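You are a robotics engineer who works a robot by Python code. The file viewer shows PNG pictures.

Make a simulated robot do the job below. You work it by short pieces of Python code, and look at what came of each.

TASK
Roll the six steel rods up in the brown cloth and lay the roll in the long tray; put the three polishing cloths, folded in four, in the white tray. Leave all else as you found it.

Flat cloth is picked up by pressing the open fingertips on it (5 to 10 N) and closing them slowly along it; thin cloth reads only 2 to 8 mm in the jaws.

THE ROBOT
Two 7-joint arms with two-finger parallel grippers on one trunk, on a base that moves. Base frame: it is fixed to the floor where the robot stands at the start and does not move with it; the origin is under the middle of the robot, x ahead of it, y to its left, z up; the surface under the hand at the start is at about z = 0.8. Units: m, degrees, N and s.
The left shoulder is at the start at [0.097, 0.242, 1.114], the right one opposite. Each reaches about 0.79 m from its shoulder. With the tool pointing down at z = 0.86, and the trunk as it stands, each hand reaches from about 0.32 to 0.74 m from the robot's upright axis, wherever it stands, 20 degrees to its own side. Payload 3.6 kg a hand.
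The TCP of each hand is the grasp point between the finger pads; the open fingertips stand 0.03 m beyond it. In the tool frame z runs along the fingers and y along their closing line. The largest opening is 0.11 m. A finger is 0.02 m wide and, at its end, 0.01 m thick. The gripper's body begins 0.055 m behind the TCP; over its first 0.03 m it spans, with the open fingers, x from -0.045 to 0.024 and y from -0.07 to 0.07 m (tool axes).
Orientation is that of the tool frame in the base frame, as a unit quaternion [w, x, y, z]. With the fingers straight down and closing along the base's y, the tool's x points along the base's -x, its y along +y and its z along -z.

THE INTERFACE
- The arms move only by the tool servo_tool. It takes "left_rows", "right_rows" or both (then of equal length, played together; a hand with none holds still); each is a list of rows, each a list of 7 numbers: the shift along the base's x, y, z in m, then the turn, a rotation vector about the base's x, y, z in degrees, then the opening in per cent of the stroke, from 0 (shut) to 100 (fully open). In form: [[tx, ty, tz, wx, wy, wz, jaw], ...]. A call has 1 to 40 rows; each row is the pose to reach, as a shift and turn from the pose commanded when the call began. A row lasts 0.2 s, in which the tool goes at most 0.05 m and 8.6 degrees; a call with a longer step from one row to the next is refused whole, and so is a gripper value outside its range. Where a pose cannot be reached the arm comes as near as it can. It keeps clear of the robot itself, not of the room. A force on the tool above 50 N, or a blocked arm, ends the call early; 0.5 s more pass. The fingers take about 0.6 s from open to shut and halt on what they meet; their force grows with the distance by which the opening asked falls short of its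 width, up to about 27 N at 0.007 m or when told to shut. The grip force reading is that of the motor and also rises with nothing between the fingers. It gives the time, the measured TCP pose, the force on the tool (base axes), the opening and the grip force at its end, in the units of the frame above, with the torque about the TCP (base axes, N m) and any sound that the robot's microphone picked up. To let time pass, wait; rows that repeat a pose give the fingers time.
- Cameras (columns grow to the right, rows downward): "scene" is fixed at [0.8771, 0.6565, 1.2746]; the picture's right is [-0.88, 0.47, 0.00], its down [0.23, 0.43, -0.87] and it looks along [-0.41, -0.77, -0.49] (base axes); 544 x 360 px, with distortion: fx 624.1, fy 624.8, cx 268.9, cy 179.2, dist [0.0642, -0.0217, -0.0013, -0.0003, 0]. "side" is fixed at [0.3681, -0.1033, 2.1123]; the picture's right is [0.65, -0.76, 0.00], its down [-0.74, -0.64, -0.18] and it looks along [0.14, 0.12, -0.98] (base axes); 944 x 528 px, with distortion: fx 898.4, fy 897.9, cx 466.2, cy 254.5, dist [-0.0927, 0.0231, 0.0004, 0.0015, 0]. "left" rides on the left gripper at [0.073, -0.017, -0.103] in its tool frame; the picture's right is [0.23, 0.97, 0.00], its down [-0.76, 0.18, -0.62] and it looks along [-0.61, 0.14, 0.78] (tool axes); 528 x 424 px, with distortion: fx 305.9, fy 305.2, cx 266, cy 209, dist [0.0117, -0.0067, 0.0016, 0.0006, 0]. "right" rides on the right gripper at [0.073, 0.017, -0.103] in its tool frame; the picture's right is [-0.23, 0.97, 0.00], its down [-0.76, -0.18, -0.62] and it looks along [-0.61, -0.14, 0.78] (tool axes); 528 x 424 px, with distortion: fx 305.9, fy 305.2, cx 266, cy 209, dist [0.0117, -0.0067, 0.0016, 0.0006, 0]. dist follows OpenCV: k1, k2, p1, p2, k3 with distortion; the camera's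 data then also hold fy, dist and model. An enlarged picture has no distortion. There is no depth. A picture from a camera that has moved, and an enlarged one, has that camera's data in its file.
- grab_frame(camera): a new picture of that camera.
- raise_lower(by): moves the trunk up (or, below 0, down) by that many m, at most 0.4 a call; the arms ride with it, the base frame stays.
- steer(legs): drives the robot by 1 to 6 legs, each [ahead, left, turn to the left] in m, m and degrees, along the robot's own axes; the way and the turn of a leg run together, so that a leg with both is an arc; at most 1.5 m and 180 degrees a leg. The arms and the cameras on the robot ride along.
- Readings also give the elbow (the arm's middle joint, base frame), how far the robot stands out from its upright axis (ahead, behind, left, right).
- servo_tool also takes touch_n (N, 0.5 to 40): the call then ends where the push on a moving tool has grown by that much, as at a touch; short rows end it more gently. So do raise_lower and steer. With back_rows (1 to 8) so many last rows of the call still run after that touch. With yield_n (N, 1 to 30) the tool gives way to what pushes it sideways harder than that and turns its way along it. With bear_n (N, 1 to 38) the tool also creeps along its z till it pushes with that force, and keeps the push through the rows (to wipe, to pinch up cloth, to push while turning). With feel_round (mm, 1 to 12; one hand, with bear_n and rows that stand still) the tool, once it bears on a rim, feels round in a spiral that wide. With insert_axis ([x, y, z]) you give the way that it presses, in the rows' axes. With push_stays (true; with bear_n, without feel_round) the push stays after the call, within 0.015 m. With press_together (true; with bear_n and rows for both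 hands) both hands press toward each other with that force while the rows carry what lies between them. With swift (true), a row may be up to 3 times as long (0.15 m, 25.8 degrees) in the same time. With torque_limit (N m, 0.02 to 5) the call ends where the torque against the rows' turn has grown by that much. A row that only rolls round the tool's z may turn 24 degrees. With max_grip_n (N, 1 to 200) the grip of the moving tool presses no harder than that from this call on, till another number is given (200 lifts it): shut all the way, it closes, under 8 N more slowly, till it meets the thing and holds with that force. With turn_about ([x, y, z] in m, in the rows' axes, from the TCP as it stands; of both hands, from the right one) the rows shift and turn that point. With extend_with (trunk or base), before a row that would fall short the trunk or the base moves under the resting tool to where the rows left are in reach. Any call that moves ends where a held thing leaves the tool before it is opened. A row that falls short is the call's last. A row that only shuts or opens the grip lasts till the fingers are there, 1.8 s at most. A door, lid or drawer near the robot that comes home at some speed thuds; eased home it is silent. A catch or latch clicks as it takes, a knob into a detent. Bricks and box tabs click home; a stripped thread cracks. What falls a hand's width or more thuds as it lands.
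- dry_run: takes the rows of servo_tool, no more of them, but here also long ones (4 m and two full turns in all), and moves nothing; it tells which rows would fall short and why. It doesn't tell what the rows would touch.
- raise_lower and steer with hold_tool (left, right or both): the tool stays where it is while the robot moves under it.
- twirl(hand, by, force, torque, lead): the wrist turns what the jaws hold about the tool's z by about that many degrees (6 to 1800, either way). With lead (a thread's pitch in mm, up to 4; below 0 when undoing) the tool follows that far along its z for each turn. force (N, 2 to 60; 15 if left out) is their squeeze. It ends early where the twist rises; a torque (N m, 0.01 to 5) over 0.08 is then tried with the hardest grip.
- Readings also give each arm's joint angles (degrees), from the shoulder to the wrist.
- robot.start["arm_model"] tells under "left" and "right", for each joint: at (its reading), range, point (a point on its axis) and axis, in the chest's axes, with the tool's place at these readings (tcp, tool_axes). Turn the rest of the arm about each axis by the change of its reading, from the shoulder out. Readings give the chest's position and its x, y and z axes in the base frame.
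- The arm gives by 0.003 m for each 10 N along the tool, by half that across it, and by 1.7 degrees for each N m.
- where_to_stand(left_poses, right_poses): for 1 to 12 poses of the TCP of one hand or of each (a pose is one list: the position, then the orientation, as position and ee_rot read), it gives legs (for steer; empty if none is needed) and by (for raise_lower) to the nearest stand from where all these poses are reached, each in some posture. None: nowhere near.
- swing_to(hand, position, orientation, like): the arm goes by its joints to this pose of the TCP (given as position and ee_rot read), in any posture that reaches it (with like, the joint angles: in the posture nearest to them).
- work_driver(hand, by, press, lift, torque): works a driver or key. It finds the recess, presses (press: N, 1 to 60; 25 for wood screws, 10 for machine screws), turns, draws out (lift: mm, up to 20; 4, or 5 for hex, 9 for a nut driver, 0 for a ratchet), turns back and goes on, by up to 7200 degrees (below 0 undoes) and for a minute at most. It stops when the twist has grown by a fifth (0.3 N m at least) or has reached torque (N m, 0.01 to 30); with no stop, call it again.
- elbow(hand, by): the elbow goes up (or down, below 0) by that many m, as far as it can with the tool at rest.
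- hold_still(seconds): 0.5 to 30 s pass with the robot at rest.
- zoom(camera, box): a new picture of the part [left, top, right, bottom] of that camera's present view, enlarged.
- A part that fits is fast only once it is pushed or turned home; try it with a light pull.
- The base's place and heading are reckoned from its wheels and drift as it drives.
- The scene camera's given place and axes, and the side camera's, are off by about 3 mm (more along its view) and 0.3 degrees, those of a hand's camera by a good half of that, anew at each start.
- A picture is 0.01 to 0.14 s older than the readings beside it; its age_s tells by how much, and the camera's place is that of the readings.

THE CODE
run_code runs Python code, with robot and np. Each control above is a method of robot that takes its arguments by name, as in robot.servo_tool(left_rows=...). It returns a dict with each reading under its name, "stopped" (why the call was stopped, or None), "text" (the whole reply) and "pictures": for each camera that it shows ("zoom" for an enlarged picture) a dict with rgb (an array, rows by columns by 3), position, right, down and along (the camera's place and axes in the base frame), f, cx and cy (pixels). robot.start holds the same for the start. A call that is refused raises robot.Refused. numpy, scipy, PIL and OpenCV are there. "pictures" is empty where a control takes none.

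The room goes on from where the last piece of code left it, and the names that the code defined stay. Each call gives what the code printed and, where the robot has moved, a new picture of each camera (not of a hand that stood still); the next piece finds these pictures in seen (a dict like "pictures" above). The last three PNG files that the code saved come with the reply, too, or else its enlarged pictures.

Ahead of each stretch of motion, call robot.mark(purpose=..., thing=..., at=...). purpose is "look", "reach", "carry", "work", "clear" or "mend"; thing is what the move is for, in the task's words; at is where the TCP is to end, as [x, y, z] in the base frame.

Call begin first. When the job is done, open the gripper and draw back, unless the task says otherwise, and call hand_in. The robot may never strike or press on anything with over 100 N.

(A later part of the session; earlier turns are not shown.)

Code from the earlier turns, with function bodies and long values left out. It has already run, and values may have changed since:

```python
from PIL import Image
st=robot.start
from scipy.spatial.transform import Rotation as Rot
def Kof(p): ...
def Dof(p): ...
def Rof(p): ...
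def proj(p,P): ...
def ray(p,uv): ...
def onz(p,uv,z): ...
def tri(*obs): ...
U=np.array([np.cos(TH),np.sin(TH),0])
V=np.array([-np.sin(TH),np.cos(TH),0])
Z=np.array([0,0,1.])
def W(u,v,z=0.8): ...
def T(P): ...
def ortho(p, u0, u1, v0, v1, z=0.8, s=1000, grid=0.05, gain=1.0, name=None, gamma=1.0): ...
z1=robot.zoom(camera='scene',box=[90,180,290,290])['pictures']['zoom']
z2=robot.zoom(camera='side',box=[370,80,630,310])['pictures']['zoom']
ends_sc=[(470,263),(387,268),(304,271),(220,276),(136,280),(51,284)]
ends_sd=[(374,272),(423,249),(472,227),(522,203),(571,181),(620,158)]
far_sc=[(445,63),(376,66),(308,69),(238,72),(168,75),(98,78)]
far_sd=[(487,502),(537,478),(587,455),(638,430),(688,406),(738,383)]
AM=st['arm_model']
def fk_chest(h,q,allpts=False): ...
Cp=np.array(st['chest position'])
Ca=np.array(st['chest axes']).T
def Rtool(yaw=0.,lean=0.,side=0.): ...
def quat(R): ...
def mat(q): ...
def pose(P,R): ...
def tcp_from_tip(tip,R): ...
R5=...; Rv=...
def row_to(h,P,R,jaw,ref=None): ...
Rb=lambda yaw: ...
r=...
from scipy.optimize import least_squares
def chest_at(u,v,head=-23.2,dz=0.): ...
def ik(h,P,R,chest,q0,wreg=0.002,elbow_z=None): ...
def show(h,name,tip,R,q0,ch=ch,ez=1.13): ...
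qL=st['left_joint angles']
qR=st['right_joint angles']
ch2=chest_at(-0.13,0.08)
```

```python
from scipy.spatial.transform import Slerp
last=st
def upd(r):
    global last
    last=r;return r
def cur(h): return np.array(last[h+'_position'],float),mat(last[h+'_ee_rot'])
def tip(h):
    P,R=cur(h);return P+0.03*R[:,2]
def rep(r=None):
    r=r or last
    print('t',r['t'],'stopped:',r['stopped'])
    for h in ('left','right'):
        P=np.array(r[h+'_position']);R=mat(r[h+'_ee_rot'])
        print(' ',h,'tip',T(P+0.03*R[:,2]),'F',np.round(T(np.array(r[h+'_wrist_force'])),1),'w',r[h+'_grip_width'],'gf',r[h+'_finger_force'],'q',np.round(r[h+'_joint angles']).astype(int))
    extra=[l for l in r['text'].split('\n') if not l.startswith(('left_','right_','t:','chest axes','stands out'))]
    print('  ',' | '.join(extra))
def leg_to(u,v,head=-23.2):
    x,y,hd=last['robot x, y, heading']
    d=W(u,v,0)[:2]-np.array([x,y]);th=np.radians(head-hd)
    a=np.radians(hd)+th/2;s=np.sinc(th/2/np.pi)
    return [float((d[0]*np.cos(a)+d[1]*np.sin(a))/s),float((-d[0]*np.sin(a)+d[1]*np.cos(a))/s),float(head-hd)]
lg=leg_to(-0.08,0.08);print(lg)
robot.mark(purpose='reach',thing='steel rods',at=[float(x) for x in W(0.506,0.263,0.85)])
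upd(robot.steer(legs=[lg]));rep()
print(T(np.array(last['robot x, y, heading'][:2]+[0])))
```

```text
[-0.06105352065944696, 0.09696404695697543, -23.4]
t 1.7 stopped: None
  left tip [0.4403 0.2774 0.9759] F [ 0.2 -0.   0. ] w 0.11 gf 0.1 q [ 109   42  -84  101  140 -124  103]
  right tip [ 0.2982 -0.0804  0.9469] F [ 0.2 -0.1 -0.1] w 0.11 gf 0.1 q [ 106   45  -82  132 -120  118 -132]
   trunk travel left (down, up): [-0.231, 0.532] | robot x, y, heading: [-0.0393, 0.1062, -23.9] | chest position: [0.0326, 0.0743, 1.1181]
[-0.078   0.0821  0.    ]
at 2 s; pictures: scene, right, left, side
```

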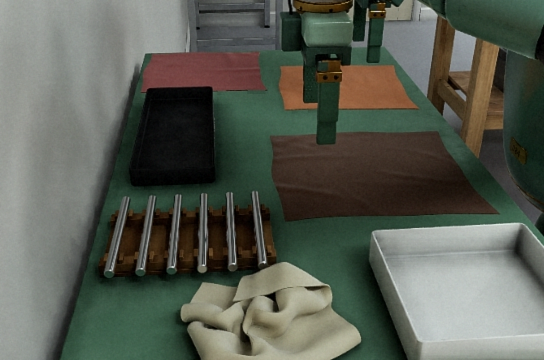

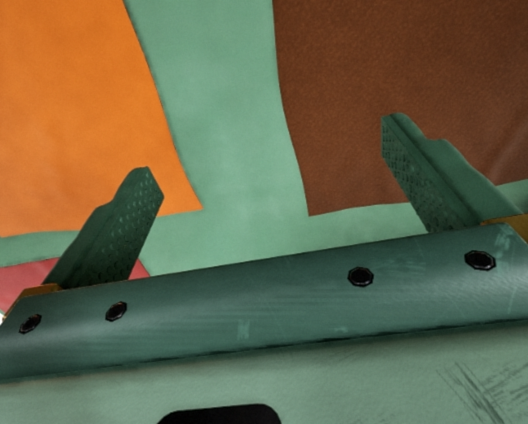

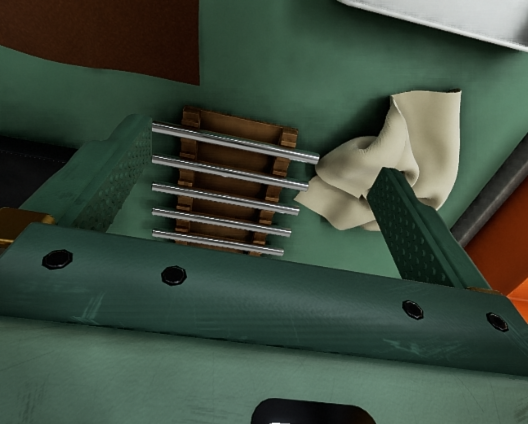

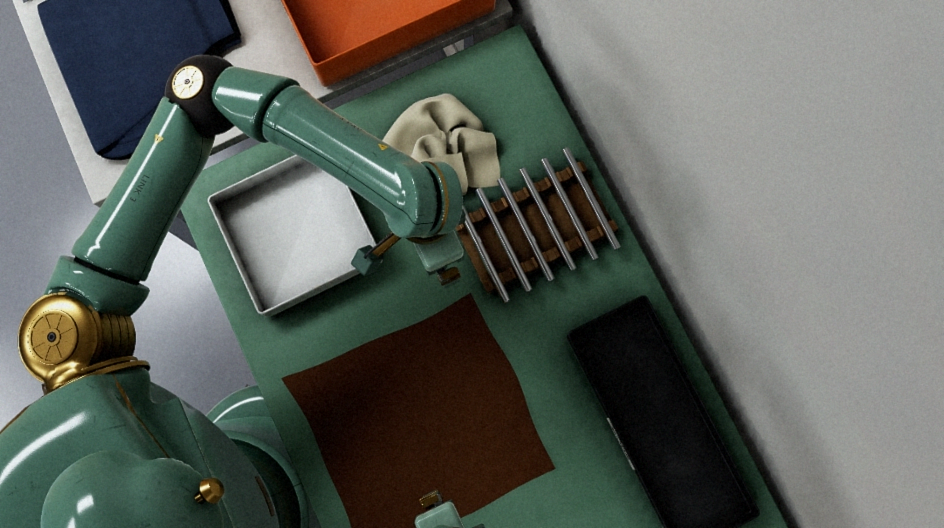

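```python
def zoom(cam,box):
    return robot.zoom(camera=cam,box=[int(round(b)) for b in box])['pictures']['zoom']
def zoom_at(cam,pts,margin=10,pic=None):
    p=pic or robot.grab_frame(camera=cam)['pictures'][cam]
    uv=proj(p,pts);H,Wd=p['rgb'].shape[:2]
    l,t=uv.min(0)-margin;r_,b=uv.max(0)+margin
    return zoom(cam,[max(0,l),max(0,t),min(Wd,r_),min(H,b)])
def boxpts(u0,u1,v0,v1,z0=0.8,z1=None):
    return [W(u,v,z) for u in (u0,u1) for v in (v0,v1) for z in ((z0,) if z1 is None else (z0,z1))]
zl=zoom('left',[140,50,340,270])
ortho(zl,0.44,0.72,0.16,0.38,z=0.823,s=3000,grid=0.02,name='a.png',gamma=0.8)
ortho(z2,0.44,0.72,0.16,0.38,z=0.823,s=3000,grid=0.02,name='b.png',gamma=0.8)
Image.fromarray(zl['rgb']).save('c.png')
print(T(onz(seen['left'],(198,85),0.801)),T(onz(seen['right'],(309,215),0.801)),T(onz(seen['right'],(202,210),0.801)))
print(T(onz(seen['side'],(471,293.5),0.801)),T(onz(seen['side'],(554.5,469),0.801)))
```

```text
[0.4699 0.2177 0.801 ] [ 0.4597 -0.0685  0.801 ] [ 0.4228 -0.1884  0.801 ]
[0.467  0.2146 0.801 ] [ 0.4631 -0.0654  0.801 ]
at 2 s; pictures: a.png, b.png, c.png
```

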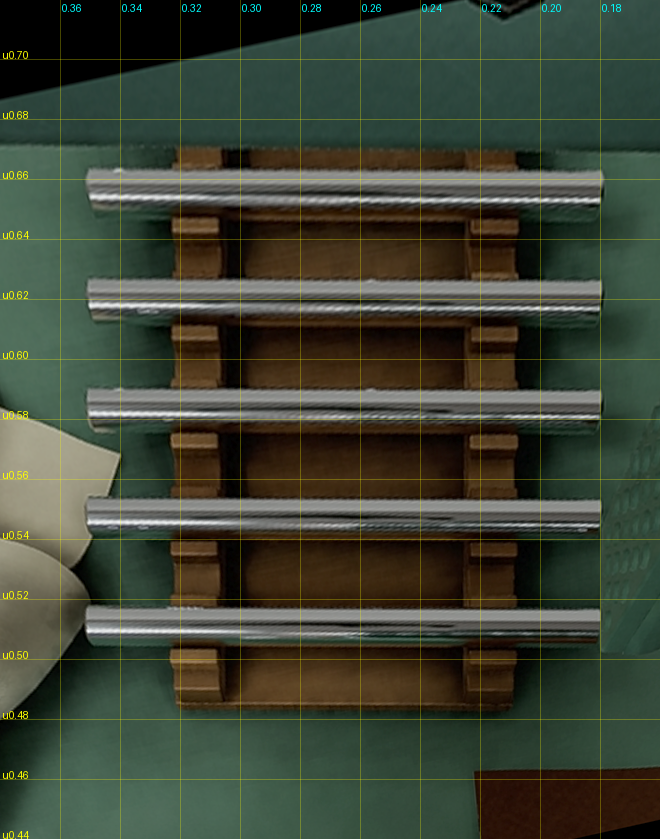

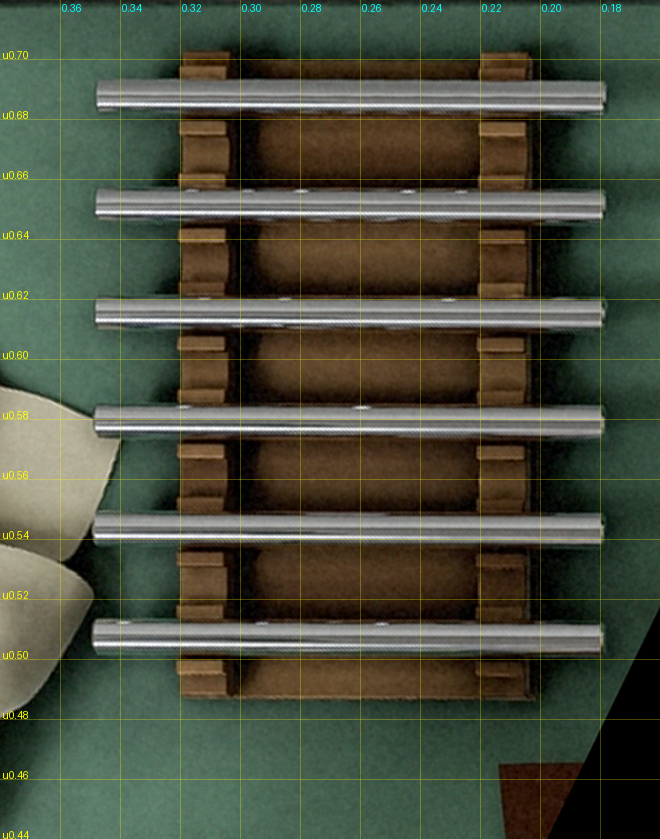

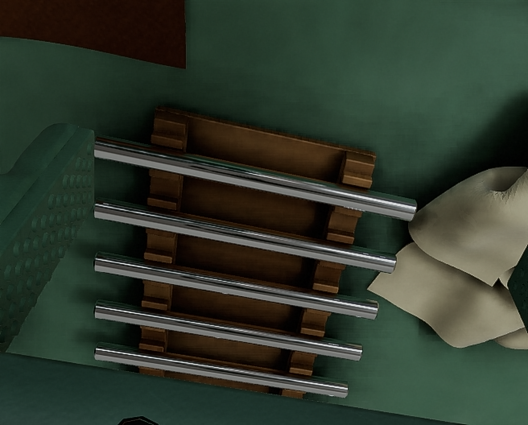

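```python
cmd={}
def sync(h=None):
    for k in ([h] if h else ['left','right']):
        P,R=cur(k);cmd[k]=[P,R,cmd[k][2] if k in cmd else last[k+'_grip_width']]
sync()
def interpR(R0,R1,s):
    return Rot.from_rotvec(Rot.from_matrix(R1@R0.T).as_rotvec()*s).as_matrix()@R0
def angle(R0,R1): return np.degrees(np.linalg.norm(Rot.from_matrix(R1@R0.T).as_rotvec()))
def ctip(h): return cmd[h][0]+0.03*cmd[h][1][:,2]
def state(h): return (ctip(h),cmd[h][1],cmd[h][2])
# all planning is by the fingertip point; jaw in metres
def seg(a,b,n=None,step=0.04,dang=8.,ease=False,ctrl=None):
    (P0,R0,j0),(P1,R1,j1)=a,b
    P0=np.array(P0,float);P1=np.array(P1,float)
    cp=[P0]+[np.array(c,float) for c in (ctrl or [])]+[P1]
    ts=np.linspace(0,1,201);from math import comb
    k=len(cp)-1
    B=sum(np.outer(comb(k,i)*ts**i*(1-ts)**(k-i),cp[i]) for i in range(k+1))
    L=np.r_[0,np.cumsum(np.linalg.norm(np.diff(B,axis=0),axis=1))]
    if n is None: n=max(1,int(np.ceil(max(L[-1]/step,angle(R0,R1)/dang)*(1.35 if ease else 1)-1e-9)))
    out=[]
    for i in range(1,n+1):
        s=i/n
        if ease: s=0.35*s+0.65*(3*s*s-2*s**3)
        P=np.array([np.interp(s*L[-1],L,B[:,d]) for d in range(3)]) if L[-1]>1e-9 else P1
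        out.append((P,interpR(R0,R1,s),j0+(j1-j0)*s))
    return out
def chain(h,*parts):
    a=state(h);out=[]
    for b,kw in parts:
        b=tuple(x if x is not None else y for x,y in zip(b,a))
        out+=seg(a,b,**kw);a=b
    return out
def rows_of(h,poses):
    P0,R0,_=cmd[h];rows=[]
    for P,R,j in poses:
        rows.append([float(x) for x in (tcp_from_tip(P,R)-P0)]+[float(x) for x in np.degrees(Rot.from_matrix(R@R0.T).as_rotvec())]+[float(np.clip(j/0.11*100,0,100))])
    return rows
def pad(L,R):
    if L and R:
        n=max(len(L),len(R));L=L+[L[-1]]*(n-len(L));R=R+[R[-1]]*(n-len(R))
    return L,R
def dry(L=None,R=None):
    L,R=pad(L,R);kw={}
    if L: kw['left_rows']=rows_of('left',L)
    if R: kw['right_rows']=rows_of('right',R)
    t=robot.dry_run(**kw)['text'];return t
def go(L=None,R=None,check=True,quiet=False,resync=False,**kw):
    L,R=pad(L,R);n=len(L or R)
    assert n<=40,n
    if check:
        t=dry(L,R)
        if 'short' in t: raise RuntimeError(t)
    if L: kw['left_rows']=rows_of('left',L)
    if R: kw['right_rows']=rows_of('right',R)
    r=upd(robot.servo_tool(**kw))
    for h,ps in (('left',L),('right',R)):
        if ps:
            P,Rm,j=ps[-1];cmd[h]=[tcp_from_tip(P,Rm),Rm,j]
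            if r['stopped'] or resync: sync(h)
    if not quiet or r['stopped']: rep(r)
    return r
def mark(p,thing,tipP,R=None):
    R=Rtool() if R is None else R
    robot.mark(purpose=p,thing=thing,at=[float(x) for x in tcp_from_tip(tipP,R)])
Rr=Rtool(-90)
L=chain('left',((W(0.509,0.2655,0.85),Rr,0.026),dict(ease=True,dang=8,ctrl=[W(0.509,0.2655,0.95)])))
R=chain('right',((W(0.33,-0.16,0.96),Rtool(0),0.06),dict(n=len(L),ease=True)))
print(len(L),dry(L,R))
mark('reach','steel rods',W(0.509,0.2655,0.82),Rr)
go(L,R)
```

```text
16 every row is in reach
t 5.6 stopped: None
  left tip [0.5078 0.2663 0.8502] F [ 0.  -0.1 -0.1] w 0.025 gf 0.0 q [  78   29  -58   82  114 -132    4]
  right tip [ 0.3294 -0.1597  0.96  ] F [-0.3 -0.   0.1] w 0.0611 gf 0.0 q [ 111   59  -86  127 -120  119 -152]
   left joints allow a turn about the tool's z of: [190.0, -180.0] | right joints allow a turn about the tool's z of: [350.0, -20.0] | trunk travel left (down, up): [-0.231, 0.532] | robot x, y, heading: [-0.0394, 0.1061, -23.9] | chest position: [0.032, 0.0749, 1.1179]
at 6 s; pictures: scene, right, left, side
```

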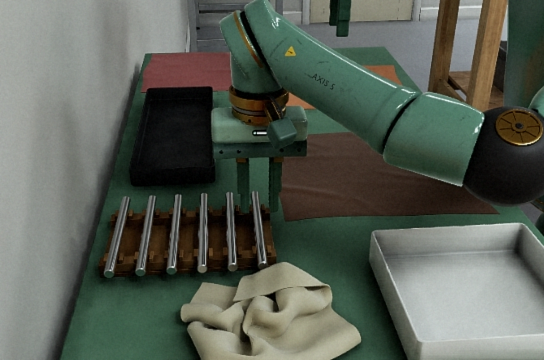

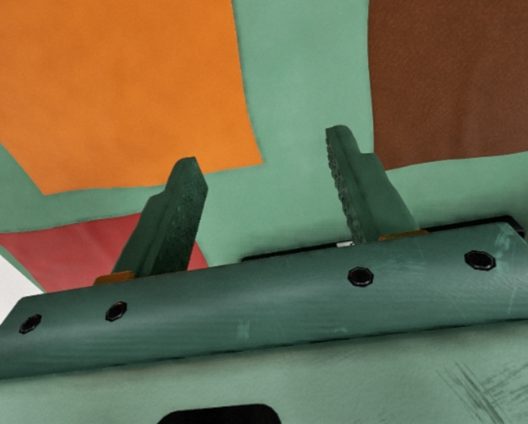

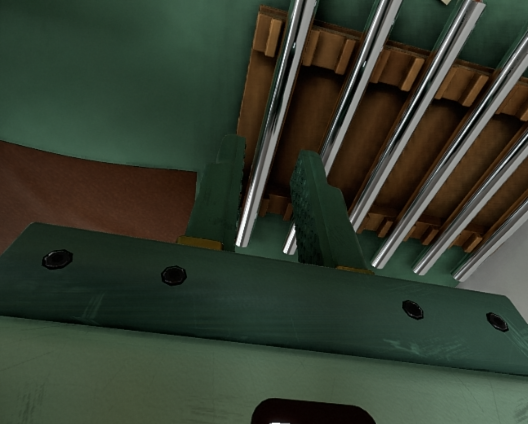

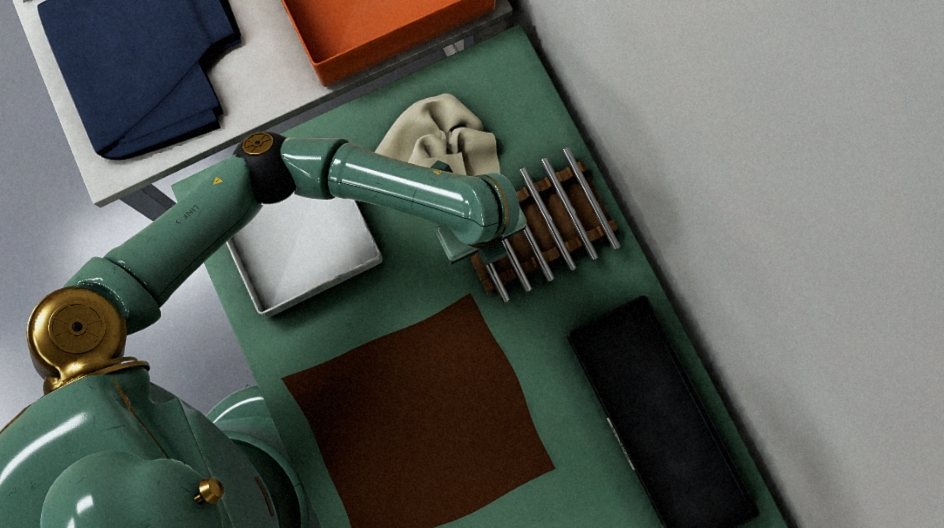

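```python
def rep(r=None):
    r=r or last
    print('t',r['t'],'stopped:',r['stopped'])
    for h in ('left','right'):
        P=np.array(r[h+'_position']);R=mat(r[h+'_ee_rot'])
        print(' ',h,'tip',T(P+0.03*R[:,2]),'F',np.round(T(np.array(r[h+'_wrist_force'])),1),'w',r[h+'_grip_width'],'gf',r[h+'_finger_force'],'q',np.round(r[h+'_joint angles']).astype(int),'el',np.round(T(r[h+'_elbow']),2))
    extra=[l for l in r['text'].split('\n') if not l.startswith(('left','right','t:','chest','stands out','trunk travel','robot x'))]
    if extra: print('  ',' | '.join(extra))
rep()
zl=zoom('left',[200,0,528,290])
ortho(zl,0.46,0.74,0.16,0.38,z=0.8255,s=3000,grid=0.02,name='a.png',gamma=0.8)
zs=zoom('scene',[200,110,320,280])
Image.fromarray(zs['rgb']).resize((zs['rgb'].shape[1]*2,zs['rgb'].shape[0]*2),Image.LANCZOS).save('b.png')
P,R=cur('left')
print(proj(zs,[P+0.03*R[:,2]+s*0.0125*R[:,1]+0.01*R[:,0] for s in (-1,1)])*2, zs['f'])
```

```text
t 5.6 stopped: None
  left tip [0.5078 0.2663 0.8502] F [ 0.  -0.1 -0.1] w 0.025 gf 0.0 q [  78   29  -58   82  114 -132    4] el [0.29 0.45 1.01]
  right tip [ 0.3294 -0.1597  0.96  ] F [-0.3 -0.   0.1] w 0.0611 gf 0.0 q [ 111   59  -86  127 -120  119 -152] el [ 0.2  -0.42  1.14]
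[[569.1844 436.3684]
 [486.4041 439.9916]] 1318.7
at 6 s; pictures: a.png, b.png
```

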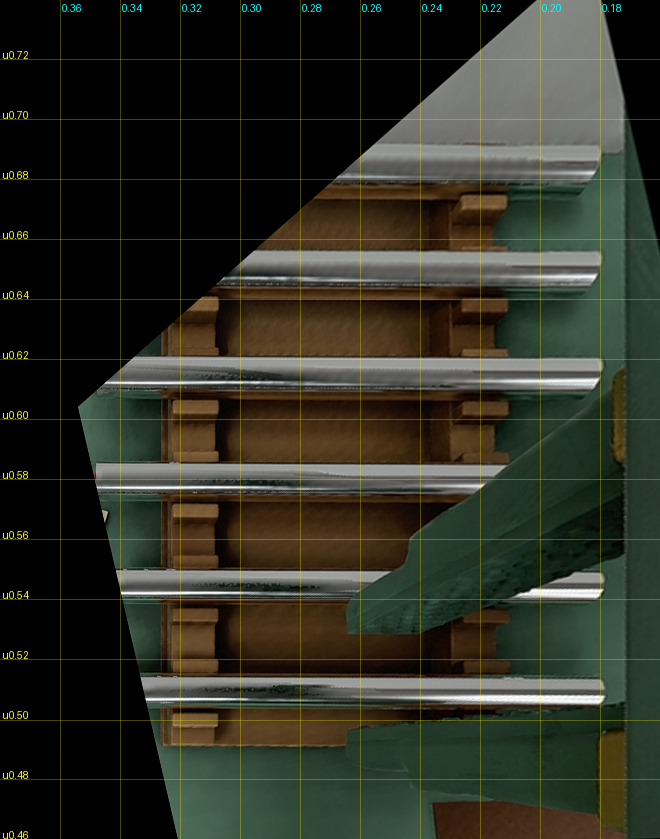

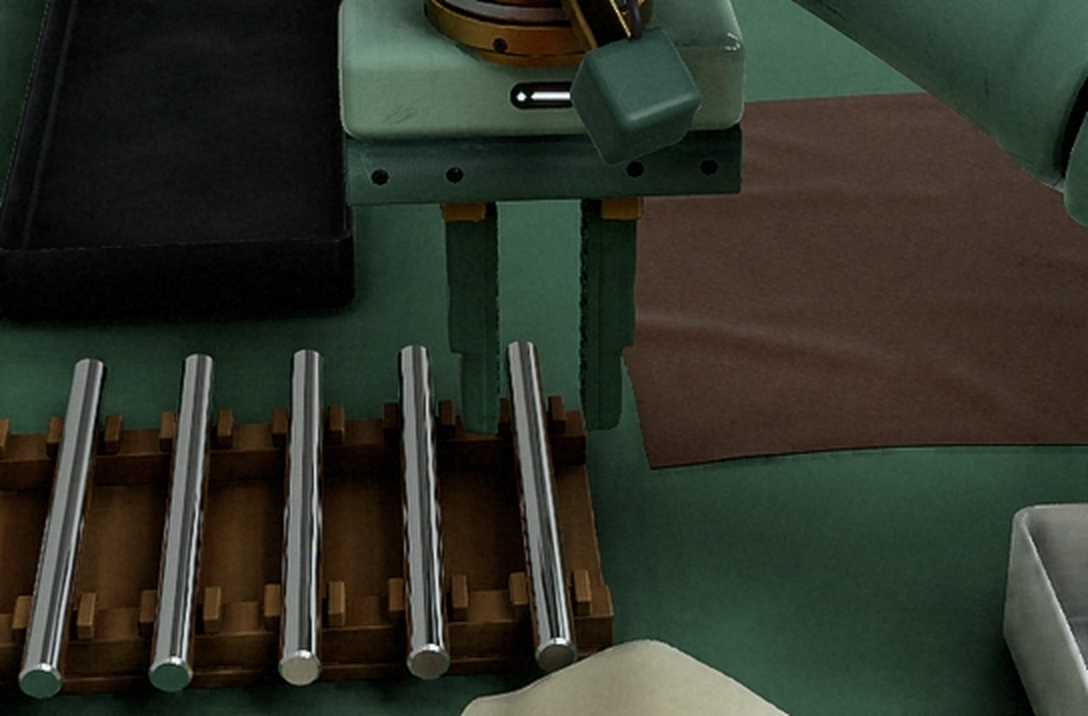

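```python
ROD_U=[0.509+0.036*i for i in range(6)];ROD_V=0.2640
g=W(ROD_U[0],ROD_V,0.8165)
mark('reach','steel rod 1',g,Rr)
L=chain('left',((g,Rr,0.026),dict(n=3,ease=True)),((None,None,0.026),dict(n=1)),((None,None,0.0),dict(n=1)))
go(L,max_grip_n=16)
zl=zoom('left',[200,60,380,260])
zs=zoom('scene',[215,180,305,280])
```

```text
t 8.3 stopped: None
  left tip [0.5077 0.2641 0.8172] F [-0.9 -0.1  1.8] w 0.0115 gf 16.8 q [  74   28  -58   81  107 -128   -1] el [0.28 0.44 0.99]
  right tip [ 0.3292 -0.1596  0.96  ] F [-0.3 -0.   0. ] w 0.0611 gf 0.1 q [ 111   59  -86  127 -120  119 -152] el [ 0.2  -0.42  1.14]
at 8 s; pictures: scene, left, side, 034_zoom.png, 035_zoom.png
```

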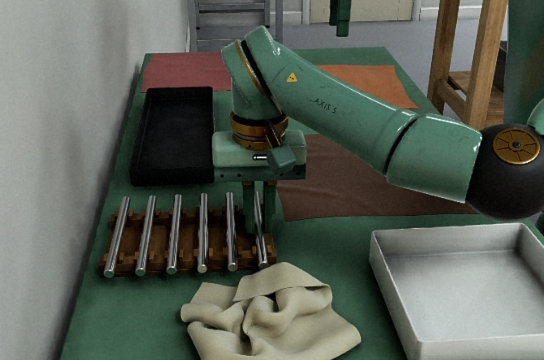

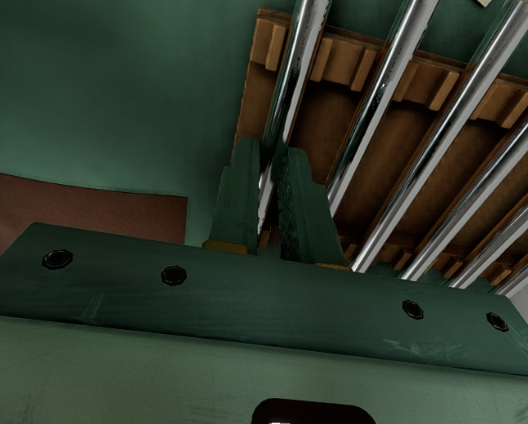

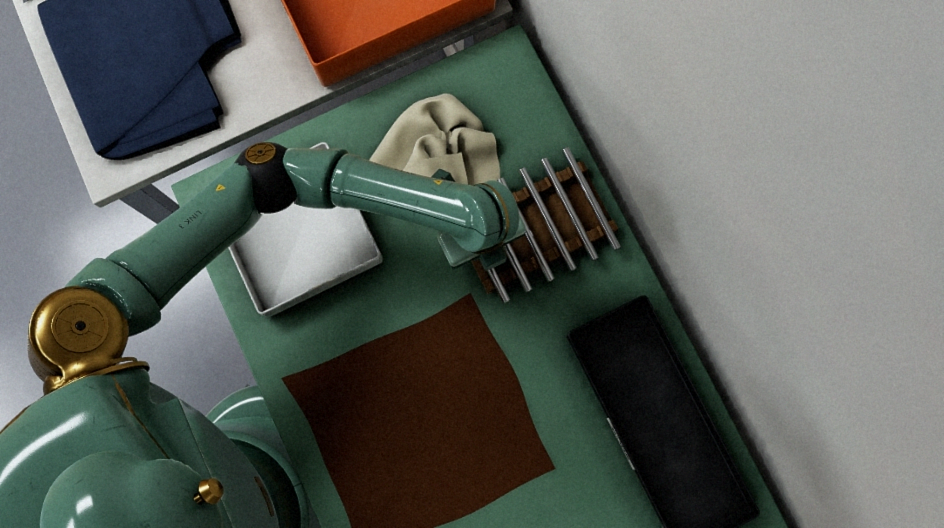

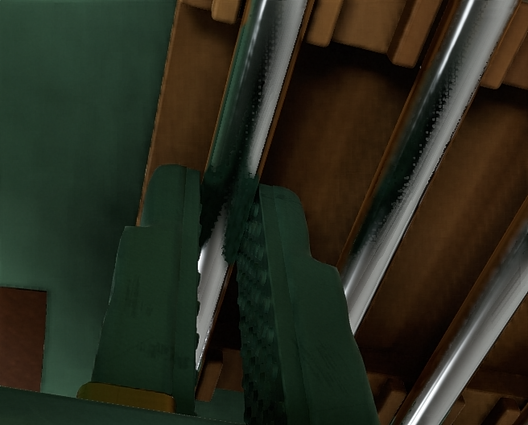

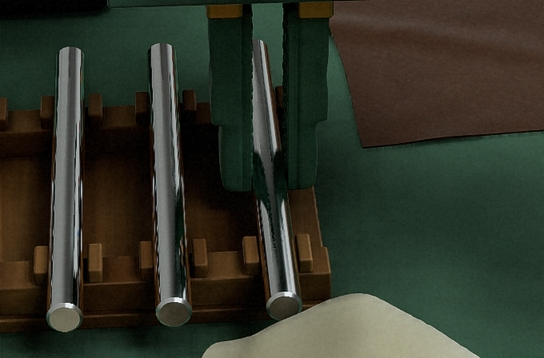

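```python
PL_U=[0.472-s for s in (0.165,0.1395,0.114,0.0885,0.063,0.0375)];PL_V=0.078
mark('carry','steel rod 1',W(PL_U[0],PL_V,0.805),Rr)
go(chain('left',((W(ROD_U[0],ROD_V,0.842),Rr,0.0),dict(n=2))))
zs=zoom('scene',[215,160,305,270])
```

```text
t 9.2 stopped: None
  left tip [0.5076 0.2642 0.8427] F [-0.   0.1 -1.6] w 0.0115 gf 16.0 q [  77   28  -59   82  112 -131    3] el [0.29 0.45 1.01]
  right tip [ 0.3295 -0.1594  0.96  ] F [-0.1  0.1 -0.1] w 0.0611 gf 0.0 q [ 111   59  -86  127 -120  119 -152] el [ 0.2  -0.42  1.14]
at 9 s; pictures: scene, left, side, 039_zoom.png
```

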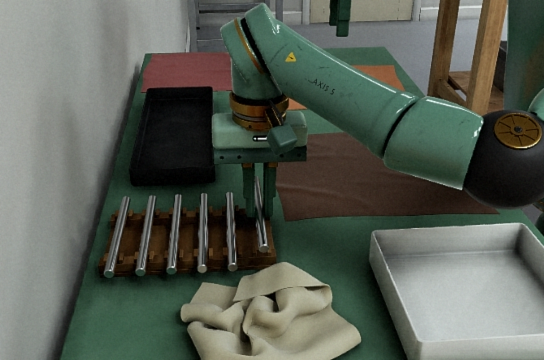

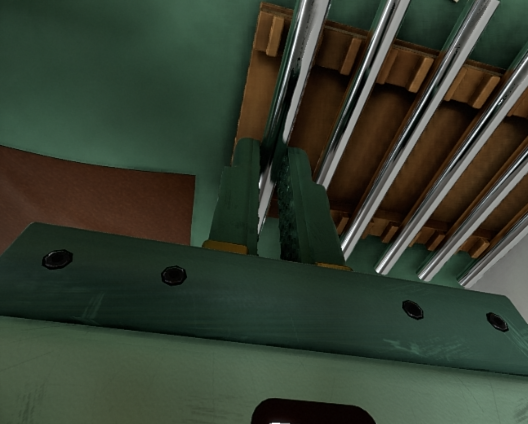

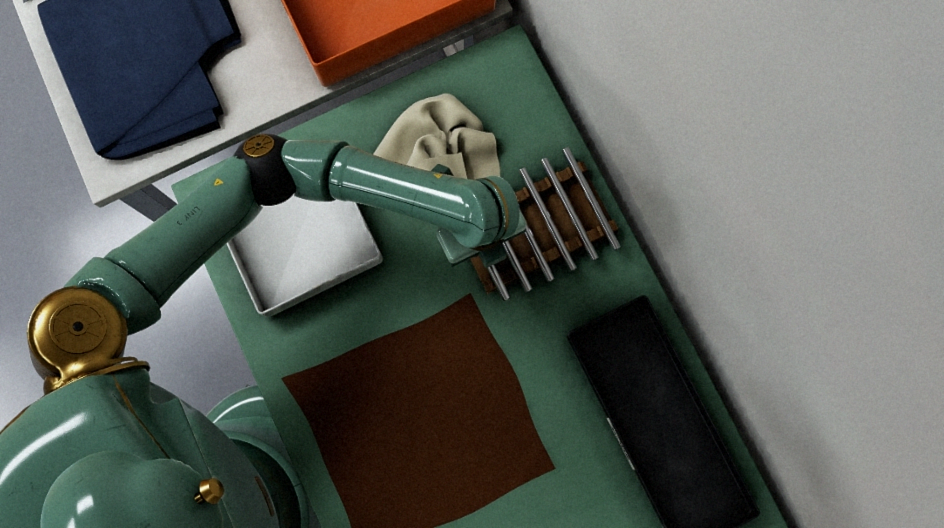

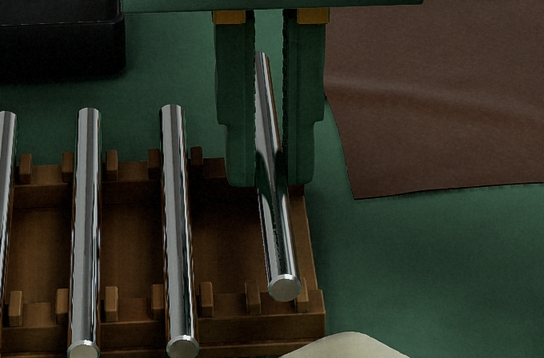

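```python
p=W(PL_U[0],PL_V,0.816)
L=chain('left',((p,Rr,0.0),dict(ease=True,step=0.045,ctrl=[W(0.47,0.23,0.865),W(PL_U[0],PL_V,0.87)])))
go(L,quiet=True)
go(chain('left',((W(PL_U[0],PL_V,0.799),Rr,0.0),dict(step=0.003))),touch_n=1.5)
zs=zoom_at('scene',boxpts(0.26,0.36,-0.02,0.18,0.8,0.84),5)
```

```text
t 13.6 stopped: stopped in row 6 (left hand): the force on the tool changed by as much as was asked; the commanded pose now lies on the row's line, as far along as the tool got
  left tip [0.3057 0.078  0.8014] F [ 0.  -0.1 -1. ] w 0.0115 gf 16.3 q [  76   13  -81  112  111 -126   49] el [0.3  0.36 0.98]
  right tip [ 0.3293 -0.1596  0.96  ] F [-0.4 -0.2  0. ] w 0.0611 gf 0.0 q [ 111   59  -86  127 -120  119 -152] el [ 0.2  -0.42  1.14]
   stopped in row 6 (left hand): the force on the tool changed by as much as was asked; the commanded pose now lies on the row's line, as far along as the tool got
at 14 s; pictures: scene, left, side, 046_zoom.png
```

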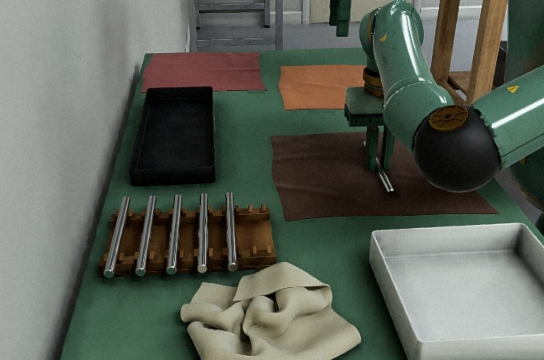

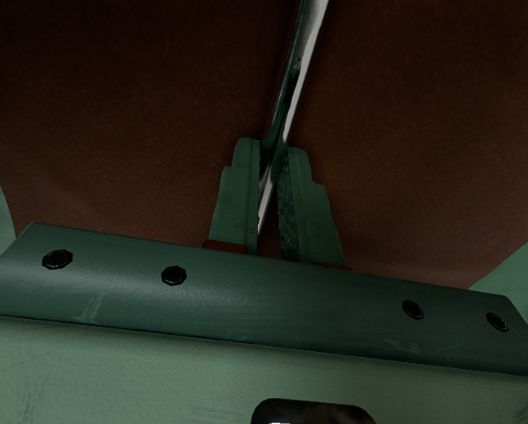

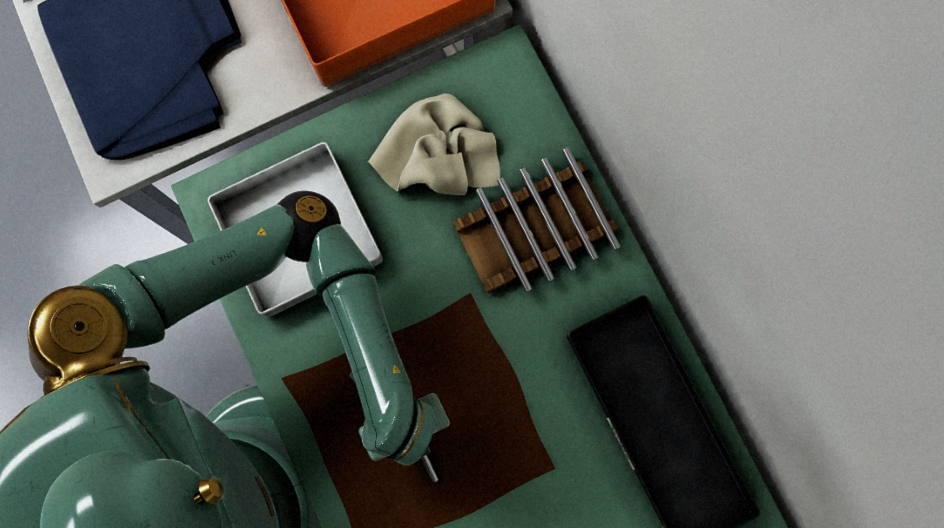

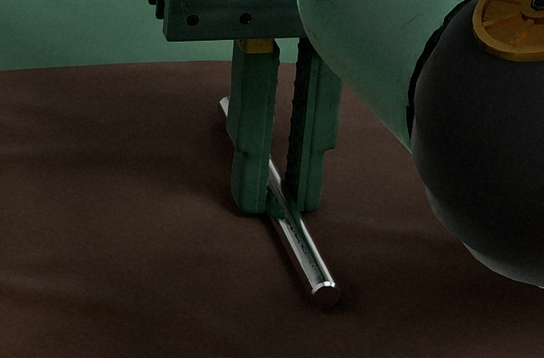

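```python
cmd['left'][1]=Rr
ROD_U=[0.5085+0.036*i for i in range(6)]
def release_and_reach(i,lean=0.):
    P=ctip('left');Ri=Rtool(-90,lean)
    mark('clear','steel rod %d'%i,P+Z*0.02,Rr)
    go(chain('left',((P,Rr,0.0165),dict(n=1)),((P+Z*0.018,Rr,0.0165),dict(n=2))),quiet=True)
    c=W(ROD_U[i],ROD_V,0.8195);g=c+0.0035*Ri[:,2]
    pre=g-0.018*Ri[:,2]
    mark('reach','steel rod %d'%(i+1),g,Ri)
    P=ctip('left')
    L=chain('left',((pre,Ri,0.024),dict(ease=True,step=0.046,ctrl=[P+Z*0.05,pre-0.05*Ri[:,2]])))
    go(L)
    return g,Ri
g,Ri=release_and_reach(1)
zs=zoom('scene',[180,170,300,280])
zs=zoom_at('side',boxpts(0.26,0.48,-0.07,0.22),5)
```

```text
t 18.1 stopped: None
  left tip [0.5442 0.264  0.8346] F [ 0.1 -0.1 -0.6] w 0.0225 gf 0.1 q [  78   22  -56   68  106 -129   -7] el [0.3  0.41 1.01]
  right tip [ 0.3293 -0.1596  0.96  ] F [-0.2 -0.1  0. ] w 0.0611 gf 0.1 q [ 111   59  -86  127 -120  119 -152] el [ 0.2  -0.42  1.14]
at 18 s; pictures: scene, left, side, 052_zoom.png, 054_zoom.png
```

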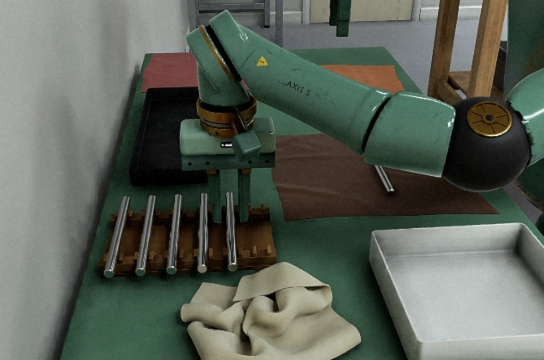

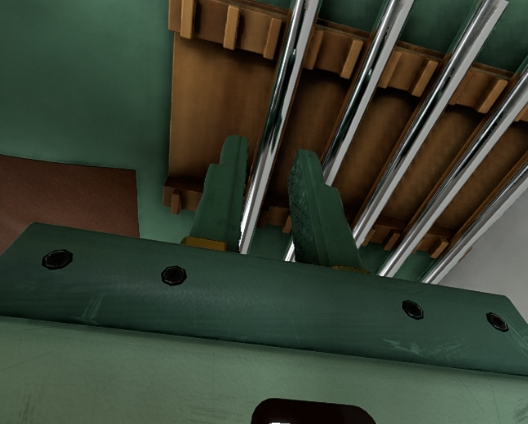

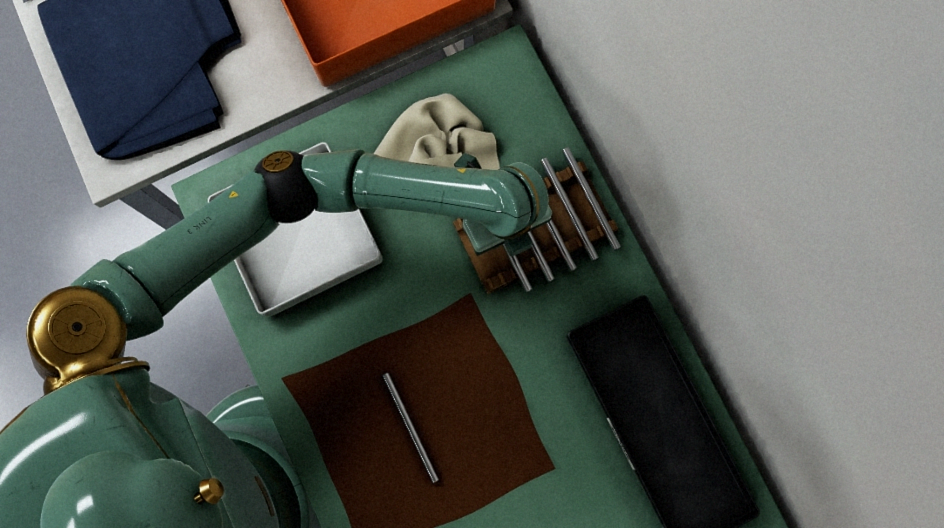

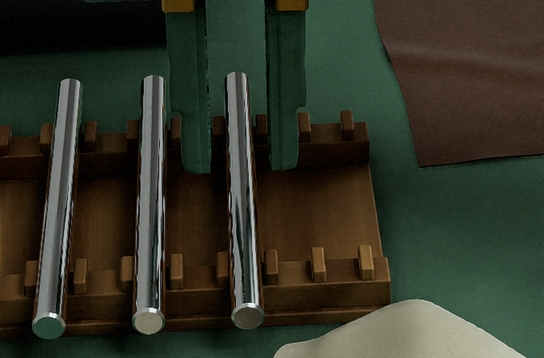

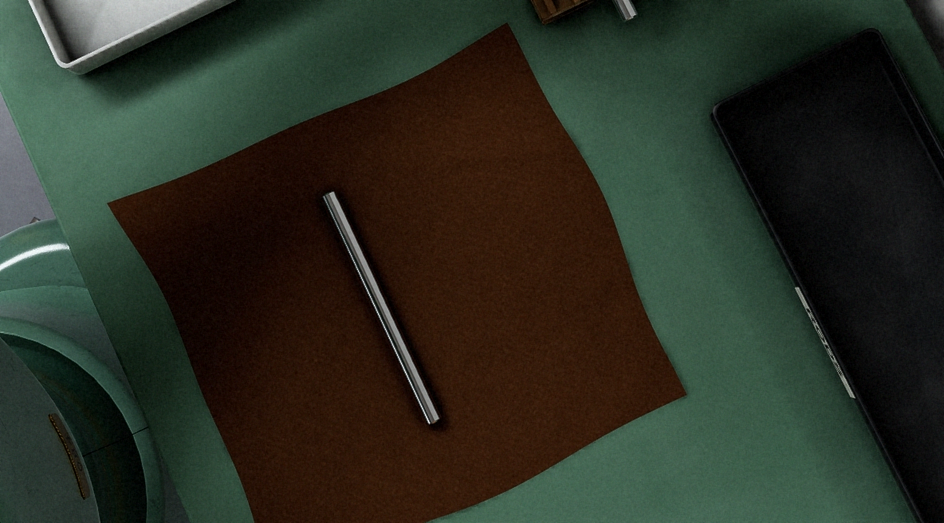

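```python
def grasp_and_place(i,g,Ri):
    go(chain('left',((g,Ri,0.024),dict(n=2)),((None,None,0.024),dict(n=1)),((None,None,0.0),dict(n=1))),max_grip_n=16)
    assert 0.009<last['left_grip_width']<0.014
    p=W(PL_U[i],PL_V,0.809)
    mark('carry','steel rod %d'%(i+1),W(PL_U[i],PL_V,0.801),Rr)
    up=g+Z*0.024
    L=chain('left',((up,Ri,0.0),dict(n=2)),((p,Rr,0.0),dict(ease=True,step=0.046,ctrl=[up+Z*0.025-U*0.03-V*0.02,W(PL_U[i],PL_V,0.875)])))
    go(L,quiet=True)
    assert 0.009<last['left_grip_width']<0.014
    go(chain('left',((W(PL_U[i],PL_V,0.7985),Rr,0.0),dict(step=0.003))),touch_n=1.5)
    cmd['left'][1]=Rr
grasp_and_place(1,g,Ri)
zs=zoom_at('scene',boxpts(0.28,0.38,-0.02,0.18,0.8,0.84),5)
```

```text
t 20.6 stopped: None
  left tip [0.544  0.2639 0.8167] F [-2.2  0.4  1.7] w 0.0115 gf 16.5 q [  76   22  -55   68  102 -126  -10] el [0.3  0.41 1.  ]
  right tip [ 0.329  -0.1595  0.9601] F [-0.   0.1  0. ] w 0.0611 gf 0.1 q [ 111   59  -86  127 -120  119 -152] el [ 0.2  -0.42  1.14]
t 25.3 stopped: stopped in row 4 (left hand): the force on the tool changed by as much as was asked; the commanded pose now lies on the row's line, as far along as the tool got
  left tip [0.3326 0.0783 0.8013] F [ 0.1  0.1 -1.3] w 0.0115 gf 16.2 q [  75   13  -79  107  110 -127   44] el [0.3  0.36 0.98]
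  right tip [ 0.3293 -0.1596  0.96  ] F [-0.1 -0.  -0.2] w 0.0611 gf 0.1 q [ 111   59  -86  127 -120  119 -152] el [ 0.2  -0.42  1.14]
   stopped in row 4 (left hand): the force on the tool changed by as much as was asked; the commanded pose now lies on the row's line, as far along as the tool got
at 25 s; pictures: scene, left, side, 063_zoom.png
```

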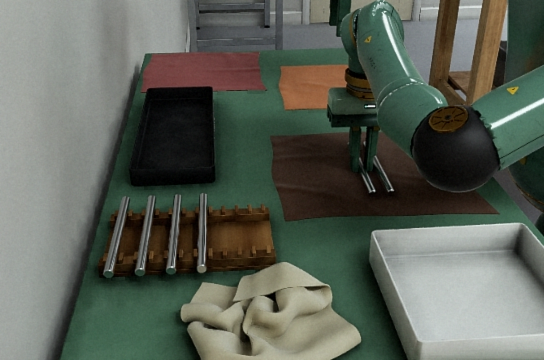

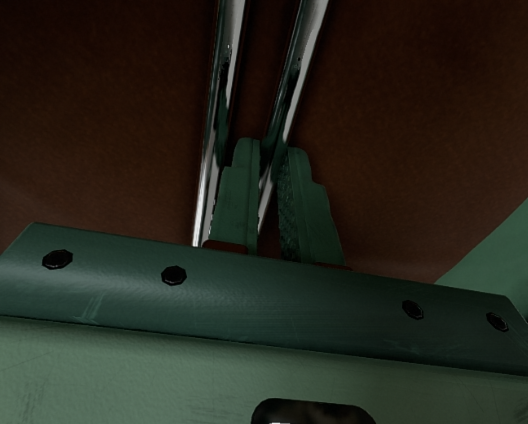

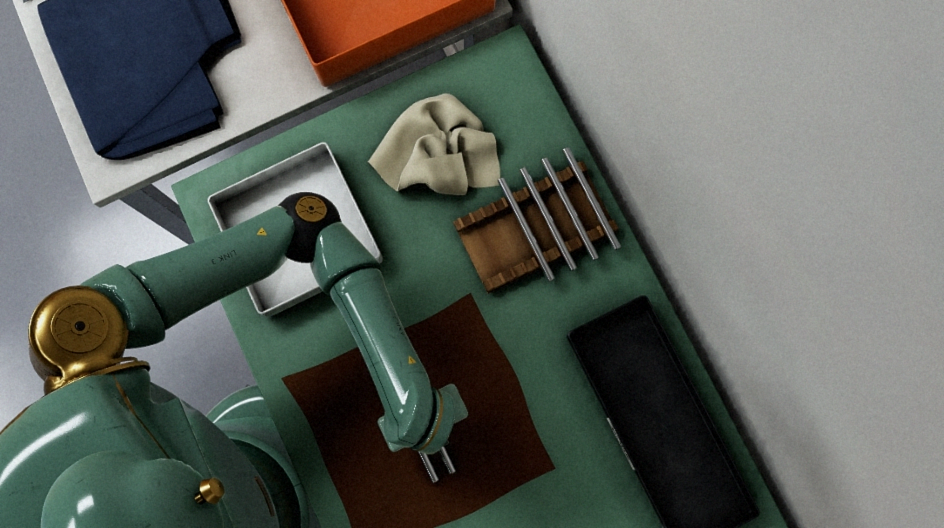

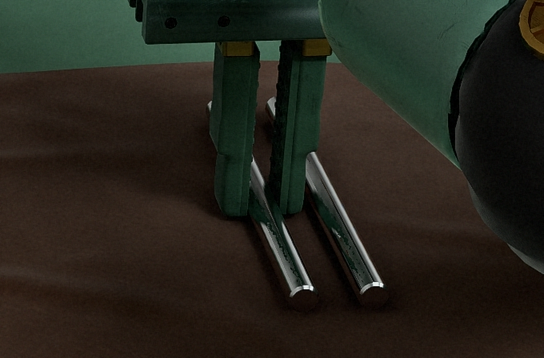

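```python
ROD_U=[0.5077+0.036*i for i in range(6)]
g,Ri=release_and_reach(2)
grasp_and_place(2,g,Ri)
g,Ri=release_and_reach(3,-8)
zs=zoom('scene',[90,90,290,280])
zl=zoom('left',[200,0,528,290])
```

```text
t 29.6 stopped: None
  left tip [0.5801 0.2643 0.8342] F [ 0.1 -0.1 -0.2] w 0.0225 gf 0.0 q [  82   15  -54   52   99 -124  -19] el [0.32 0.38 1.02]
  right tip [ 0.3294 -0.1596  0.96  ] F [-0.   0.1 -0.2] w 0.0611 gf 0.0 q [ 111   59  -86  127 -120  119 -152] el [ 0.2  -0.42  1.14]
t 32.4 stopped: None
  left tip [0.5791 0.2636 0.8154] F [-0.1 -0.3  0.2] w 0.0115 gf 16.5 q [  80   15  -54   52   96 -121  -21] el [0.31 0.38 1.01]
  right tip [ 0.3293 -0.1595  0.9601] F [ 0.3 -0.1 -0.1] w 0.0611 gf 0.1 q [ 111   59  -86  127 -120  119 -152] el [ 0.2  -0.42  1.14]
t 36.8 stopped: stopped in row 4 (left hand): the force on the tool changed by as much as was asked; the commanded pose now lies on the row's line, as far along as the tool got
  left tip [0.3578 0.0772 0.8   ] F [ 0.4 -0.4 -0.9] w 0.0115 gf 15.5 q [  74   12  -76  101  110 -128   39] el [0.3  0.36 0.97]
  right tip [ 0.3293 -0.1596  0.96  ] F [-0.1 -0.   0.1] w 0.0611 gf 0.0 q [ 111   59  -86  127 -120  119 -152] el [ 0.2  -0.42  1.14]
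   stopped in row 4 (left hand): the force on the tool changed by as much as was asked; the commanded pose now lies on the row's line, as far along as the tool got
t 40.6 stopped: None
  left tip [0.6134 0.265  0.8333] F [ 0.1 -0.1 -0.2] w 0.0236 gf 0.1 q [  82   15  -53   51   88 -113  -26] el [0.32 0.38 1.02]
  right tip [ 0.3294 -0.1595  0.9601] F [-0.   0.1  0.2] w 0.0611 gf 0.0 q [ 111   59  -86  127 -120  119 -152] el [ 0.2  -0.42  1.14]
at 41 s; pictures: scene, left, side, 079_zoom.png, 080_zoom.png
```

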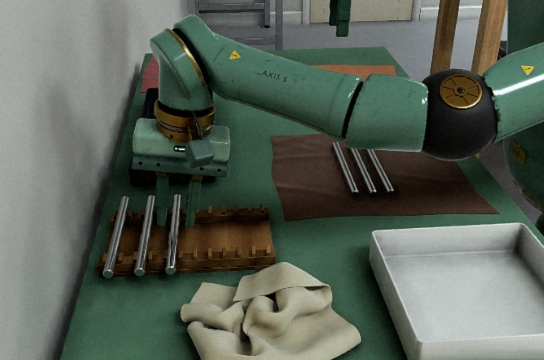

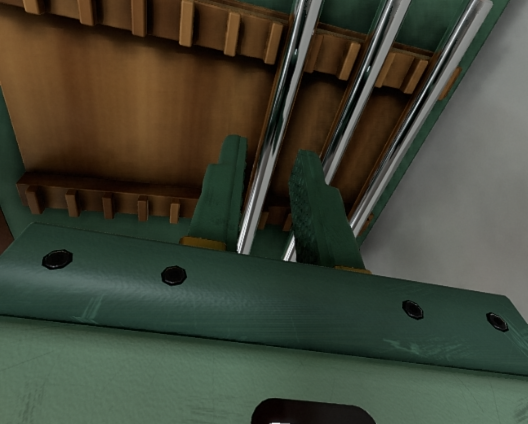

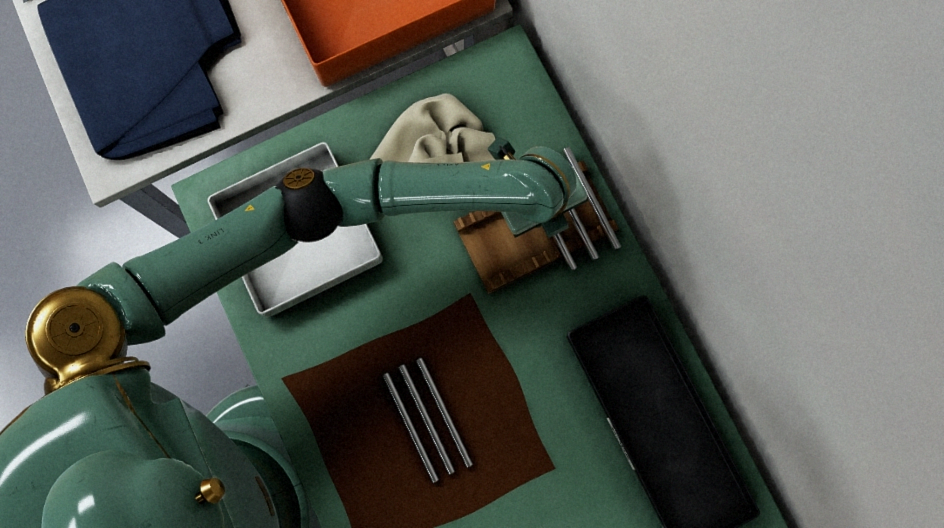

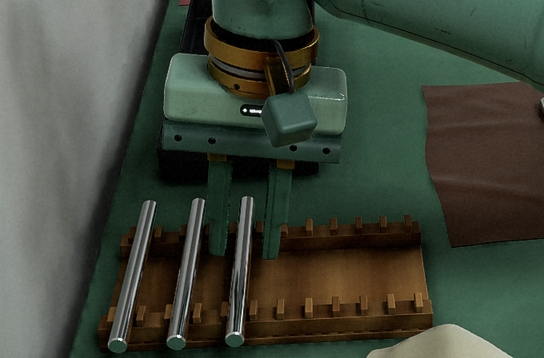

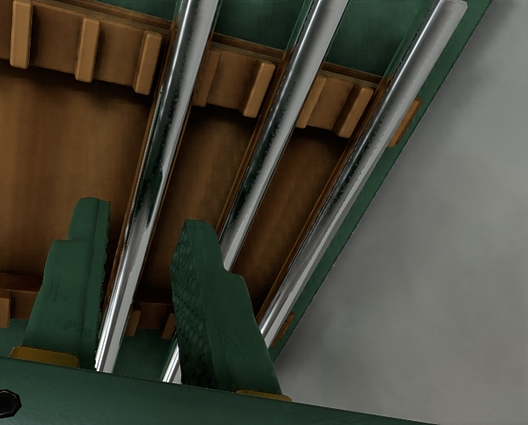

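```python
grasp_and_place(3,g,Ri)
g,Ri=release_and_reach(4,-17)
zs=zoom('scene',[80,90,280,280])
```

```text
t 42.7 stopped: None
  left tip [0.6162 0.2644 0.8163] F [-1.5  0.3  1.6] w 0.0114 gf 16.2 q [  81   13  -54   48   86 -109  -29] el [0.32 0.37 1.02]
  right tip [ 0.3292 -0.1596  0.9601] F [-0.   0.1  0. ] w 0.0611 gf 0.0 q [ 111   59  -86  127 -120  119 -152] el [ 0.2  -0.42  1.14]
t 47.0 stopped: stopped in row 4 (left hand): the force on the tool changed by as much as was asked; the commanded pose now lies on the row's line, as far along as the tool got
  left tip [0.3834 0.0786 0.8013] F [ 0.1 -0.1 -1.3] w 0.0114 gf 16.2 q [  74   11  -73   96  108 -129   34] el [0.3  0.35 0.97]
  right tip [ 0.3293 -0.1596  0.96  ] F [-0.   0.1  0. ] w 0.0611 gf 0.0 q [ 111   59  -86  127 -120  119 -152] el [ 0.2  -0.42  1.14]
   stopped in row 4 (left hand): the force on the tool changed by as much as was asked; the commanded pose now lies on the row's line, as far along as the tool got
t 50.9 stopped: None
  left tip [0.6479 0.2642 0.8331] F [ 0.1  0.  -0.1] w 0.0223 gf 0.1 q [  81   14  -52   49   77 -101  -33] el [0.32 0.37 1.02]
  right tip [ 0.3295 -0.1597  0.96  ] F [ 0.1  0.  -0.3] w 0.0611 gf 0.2 q [ 111   59  -86  127 -120  119 -152] el [ 0.2  -0.42  1.14]
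at 51 s; pictures: scene, left, side, 092_zoom.png
```

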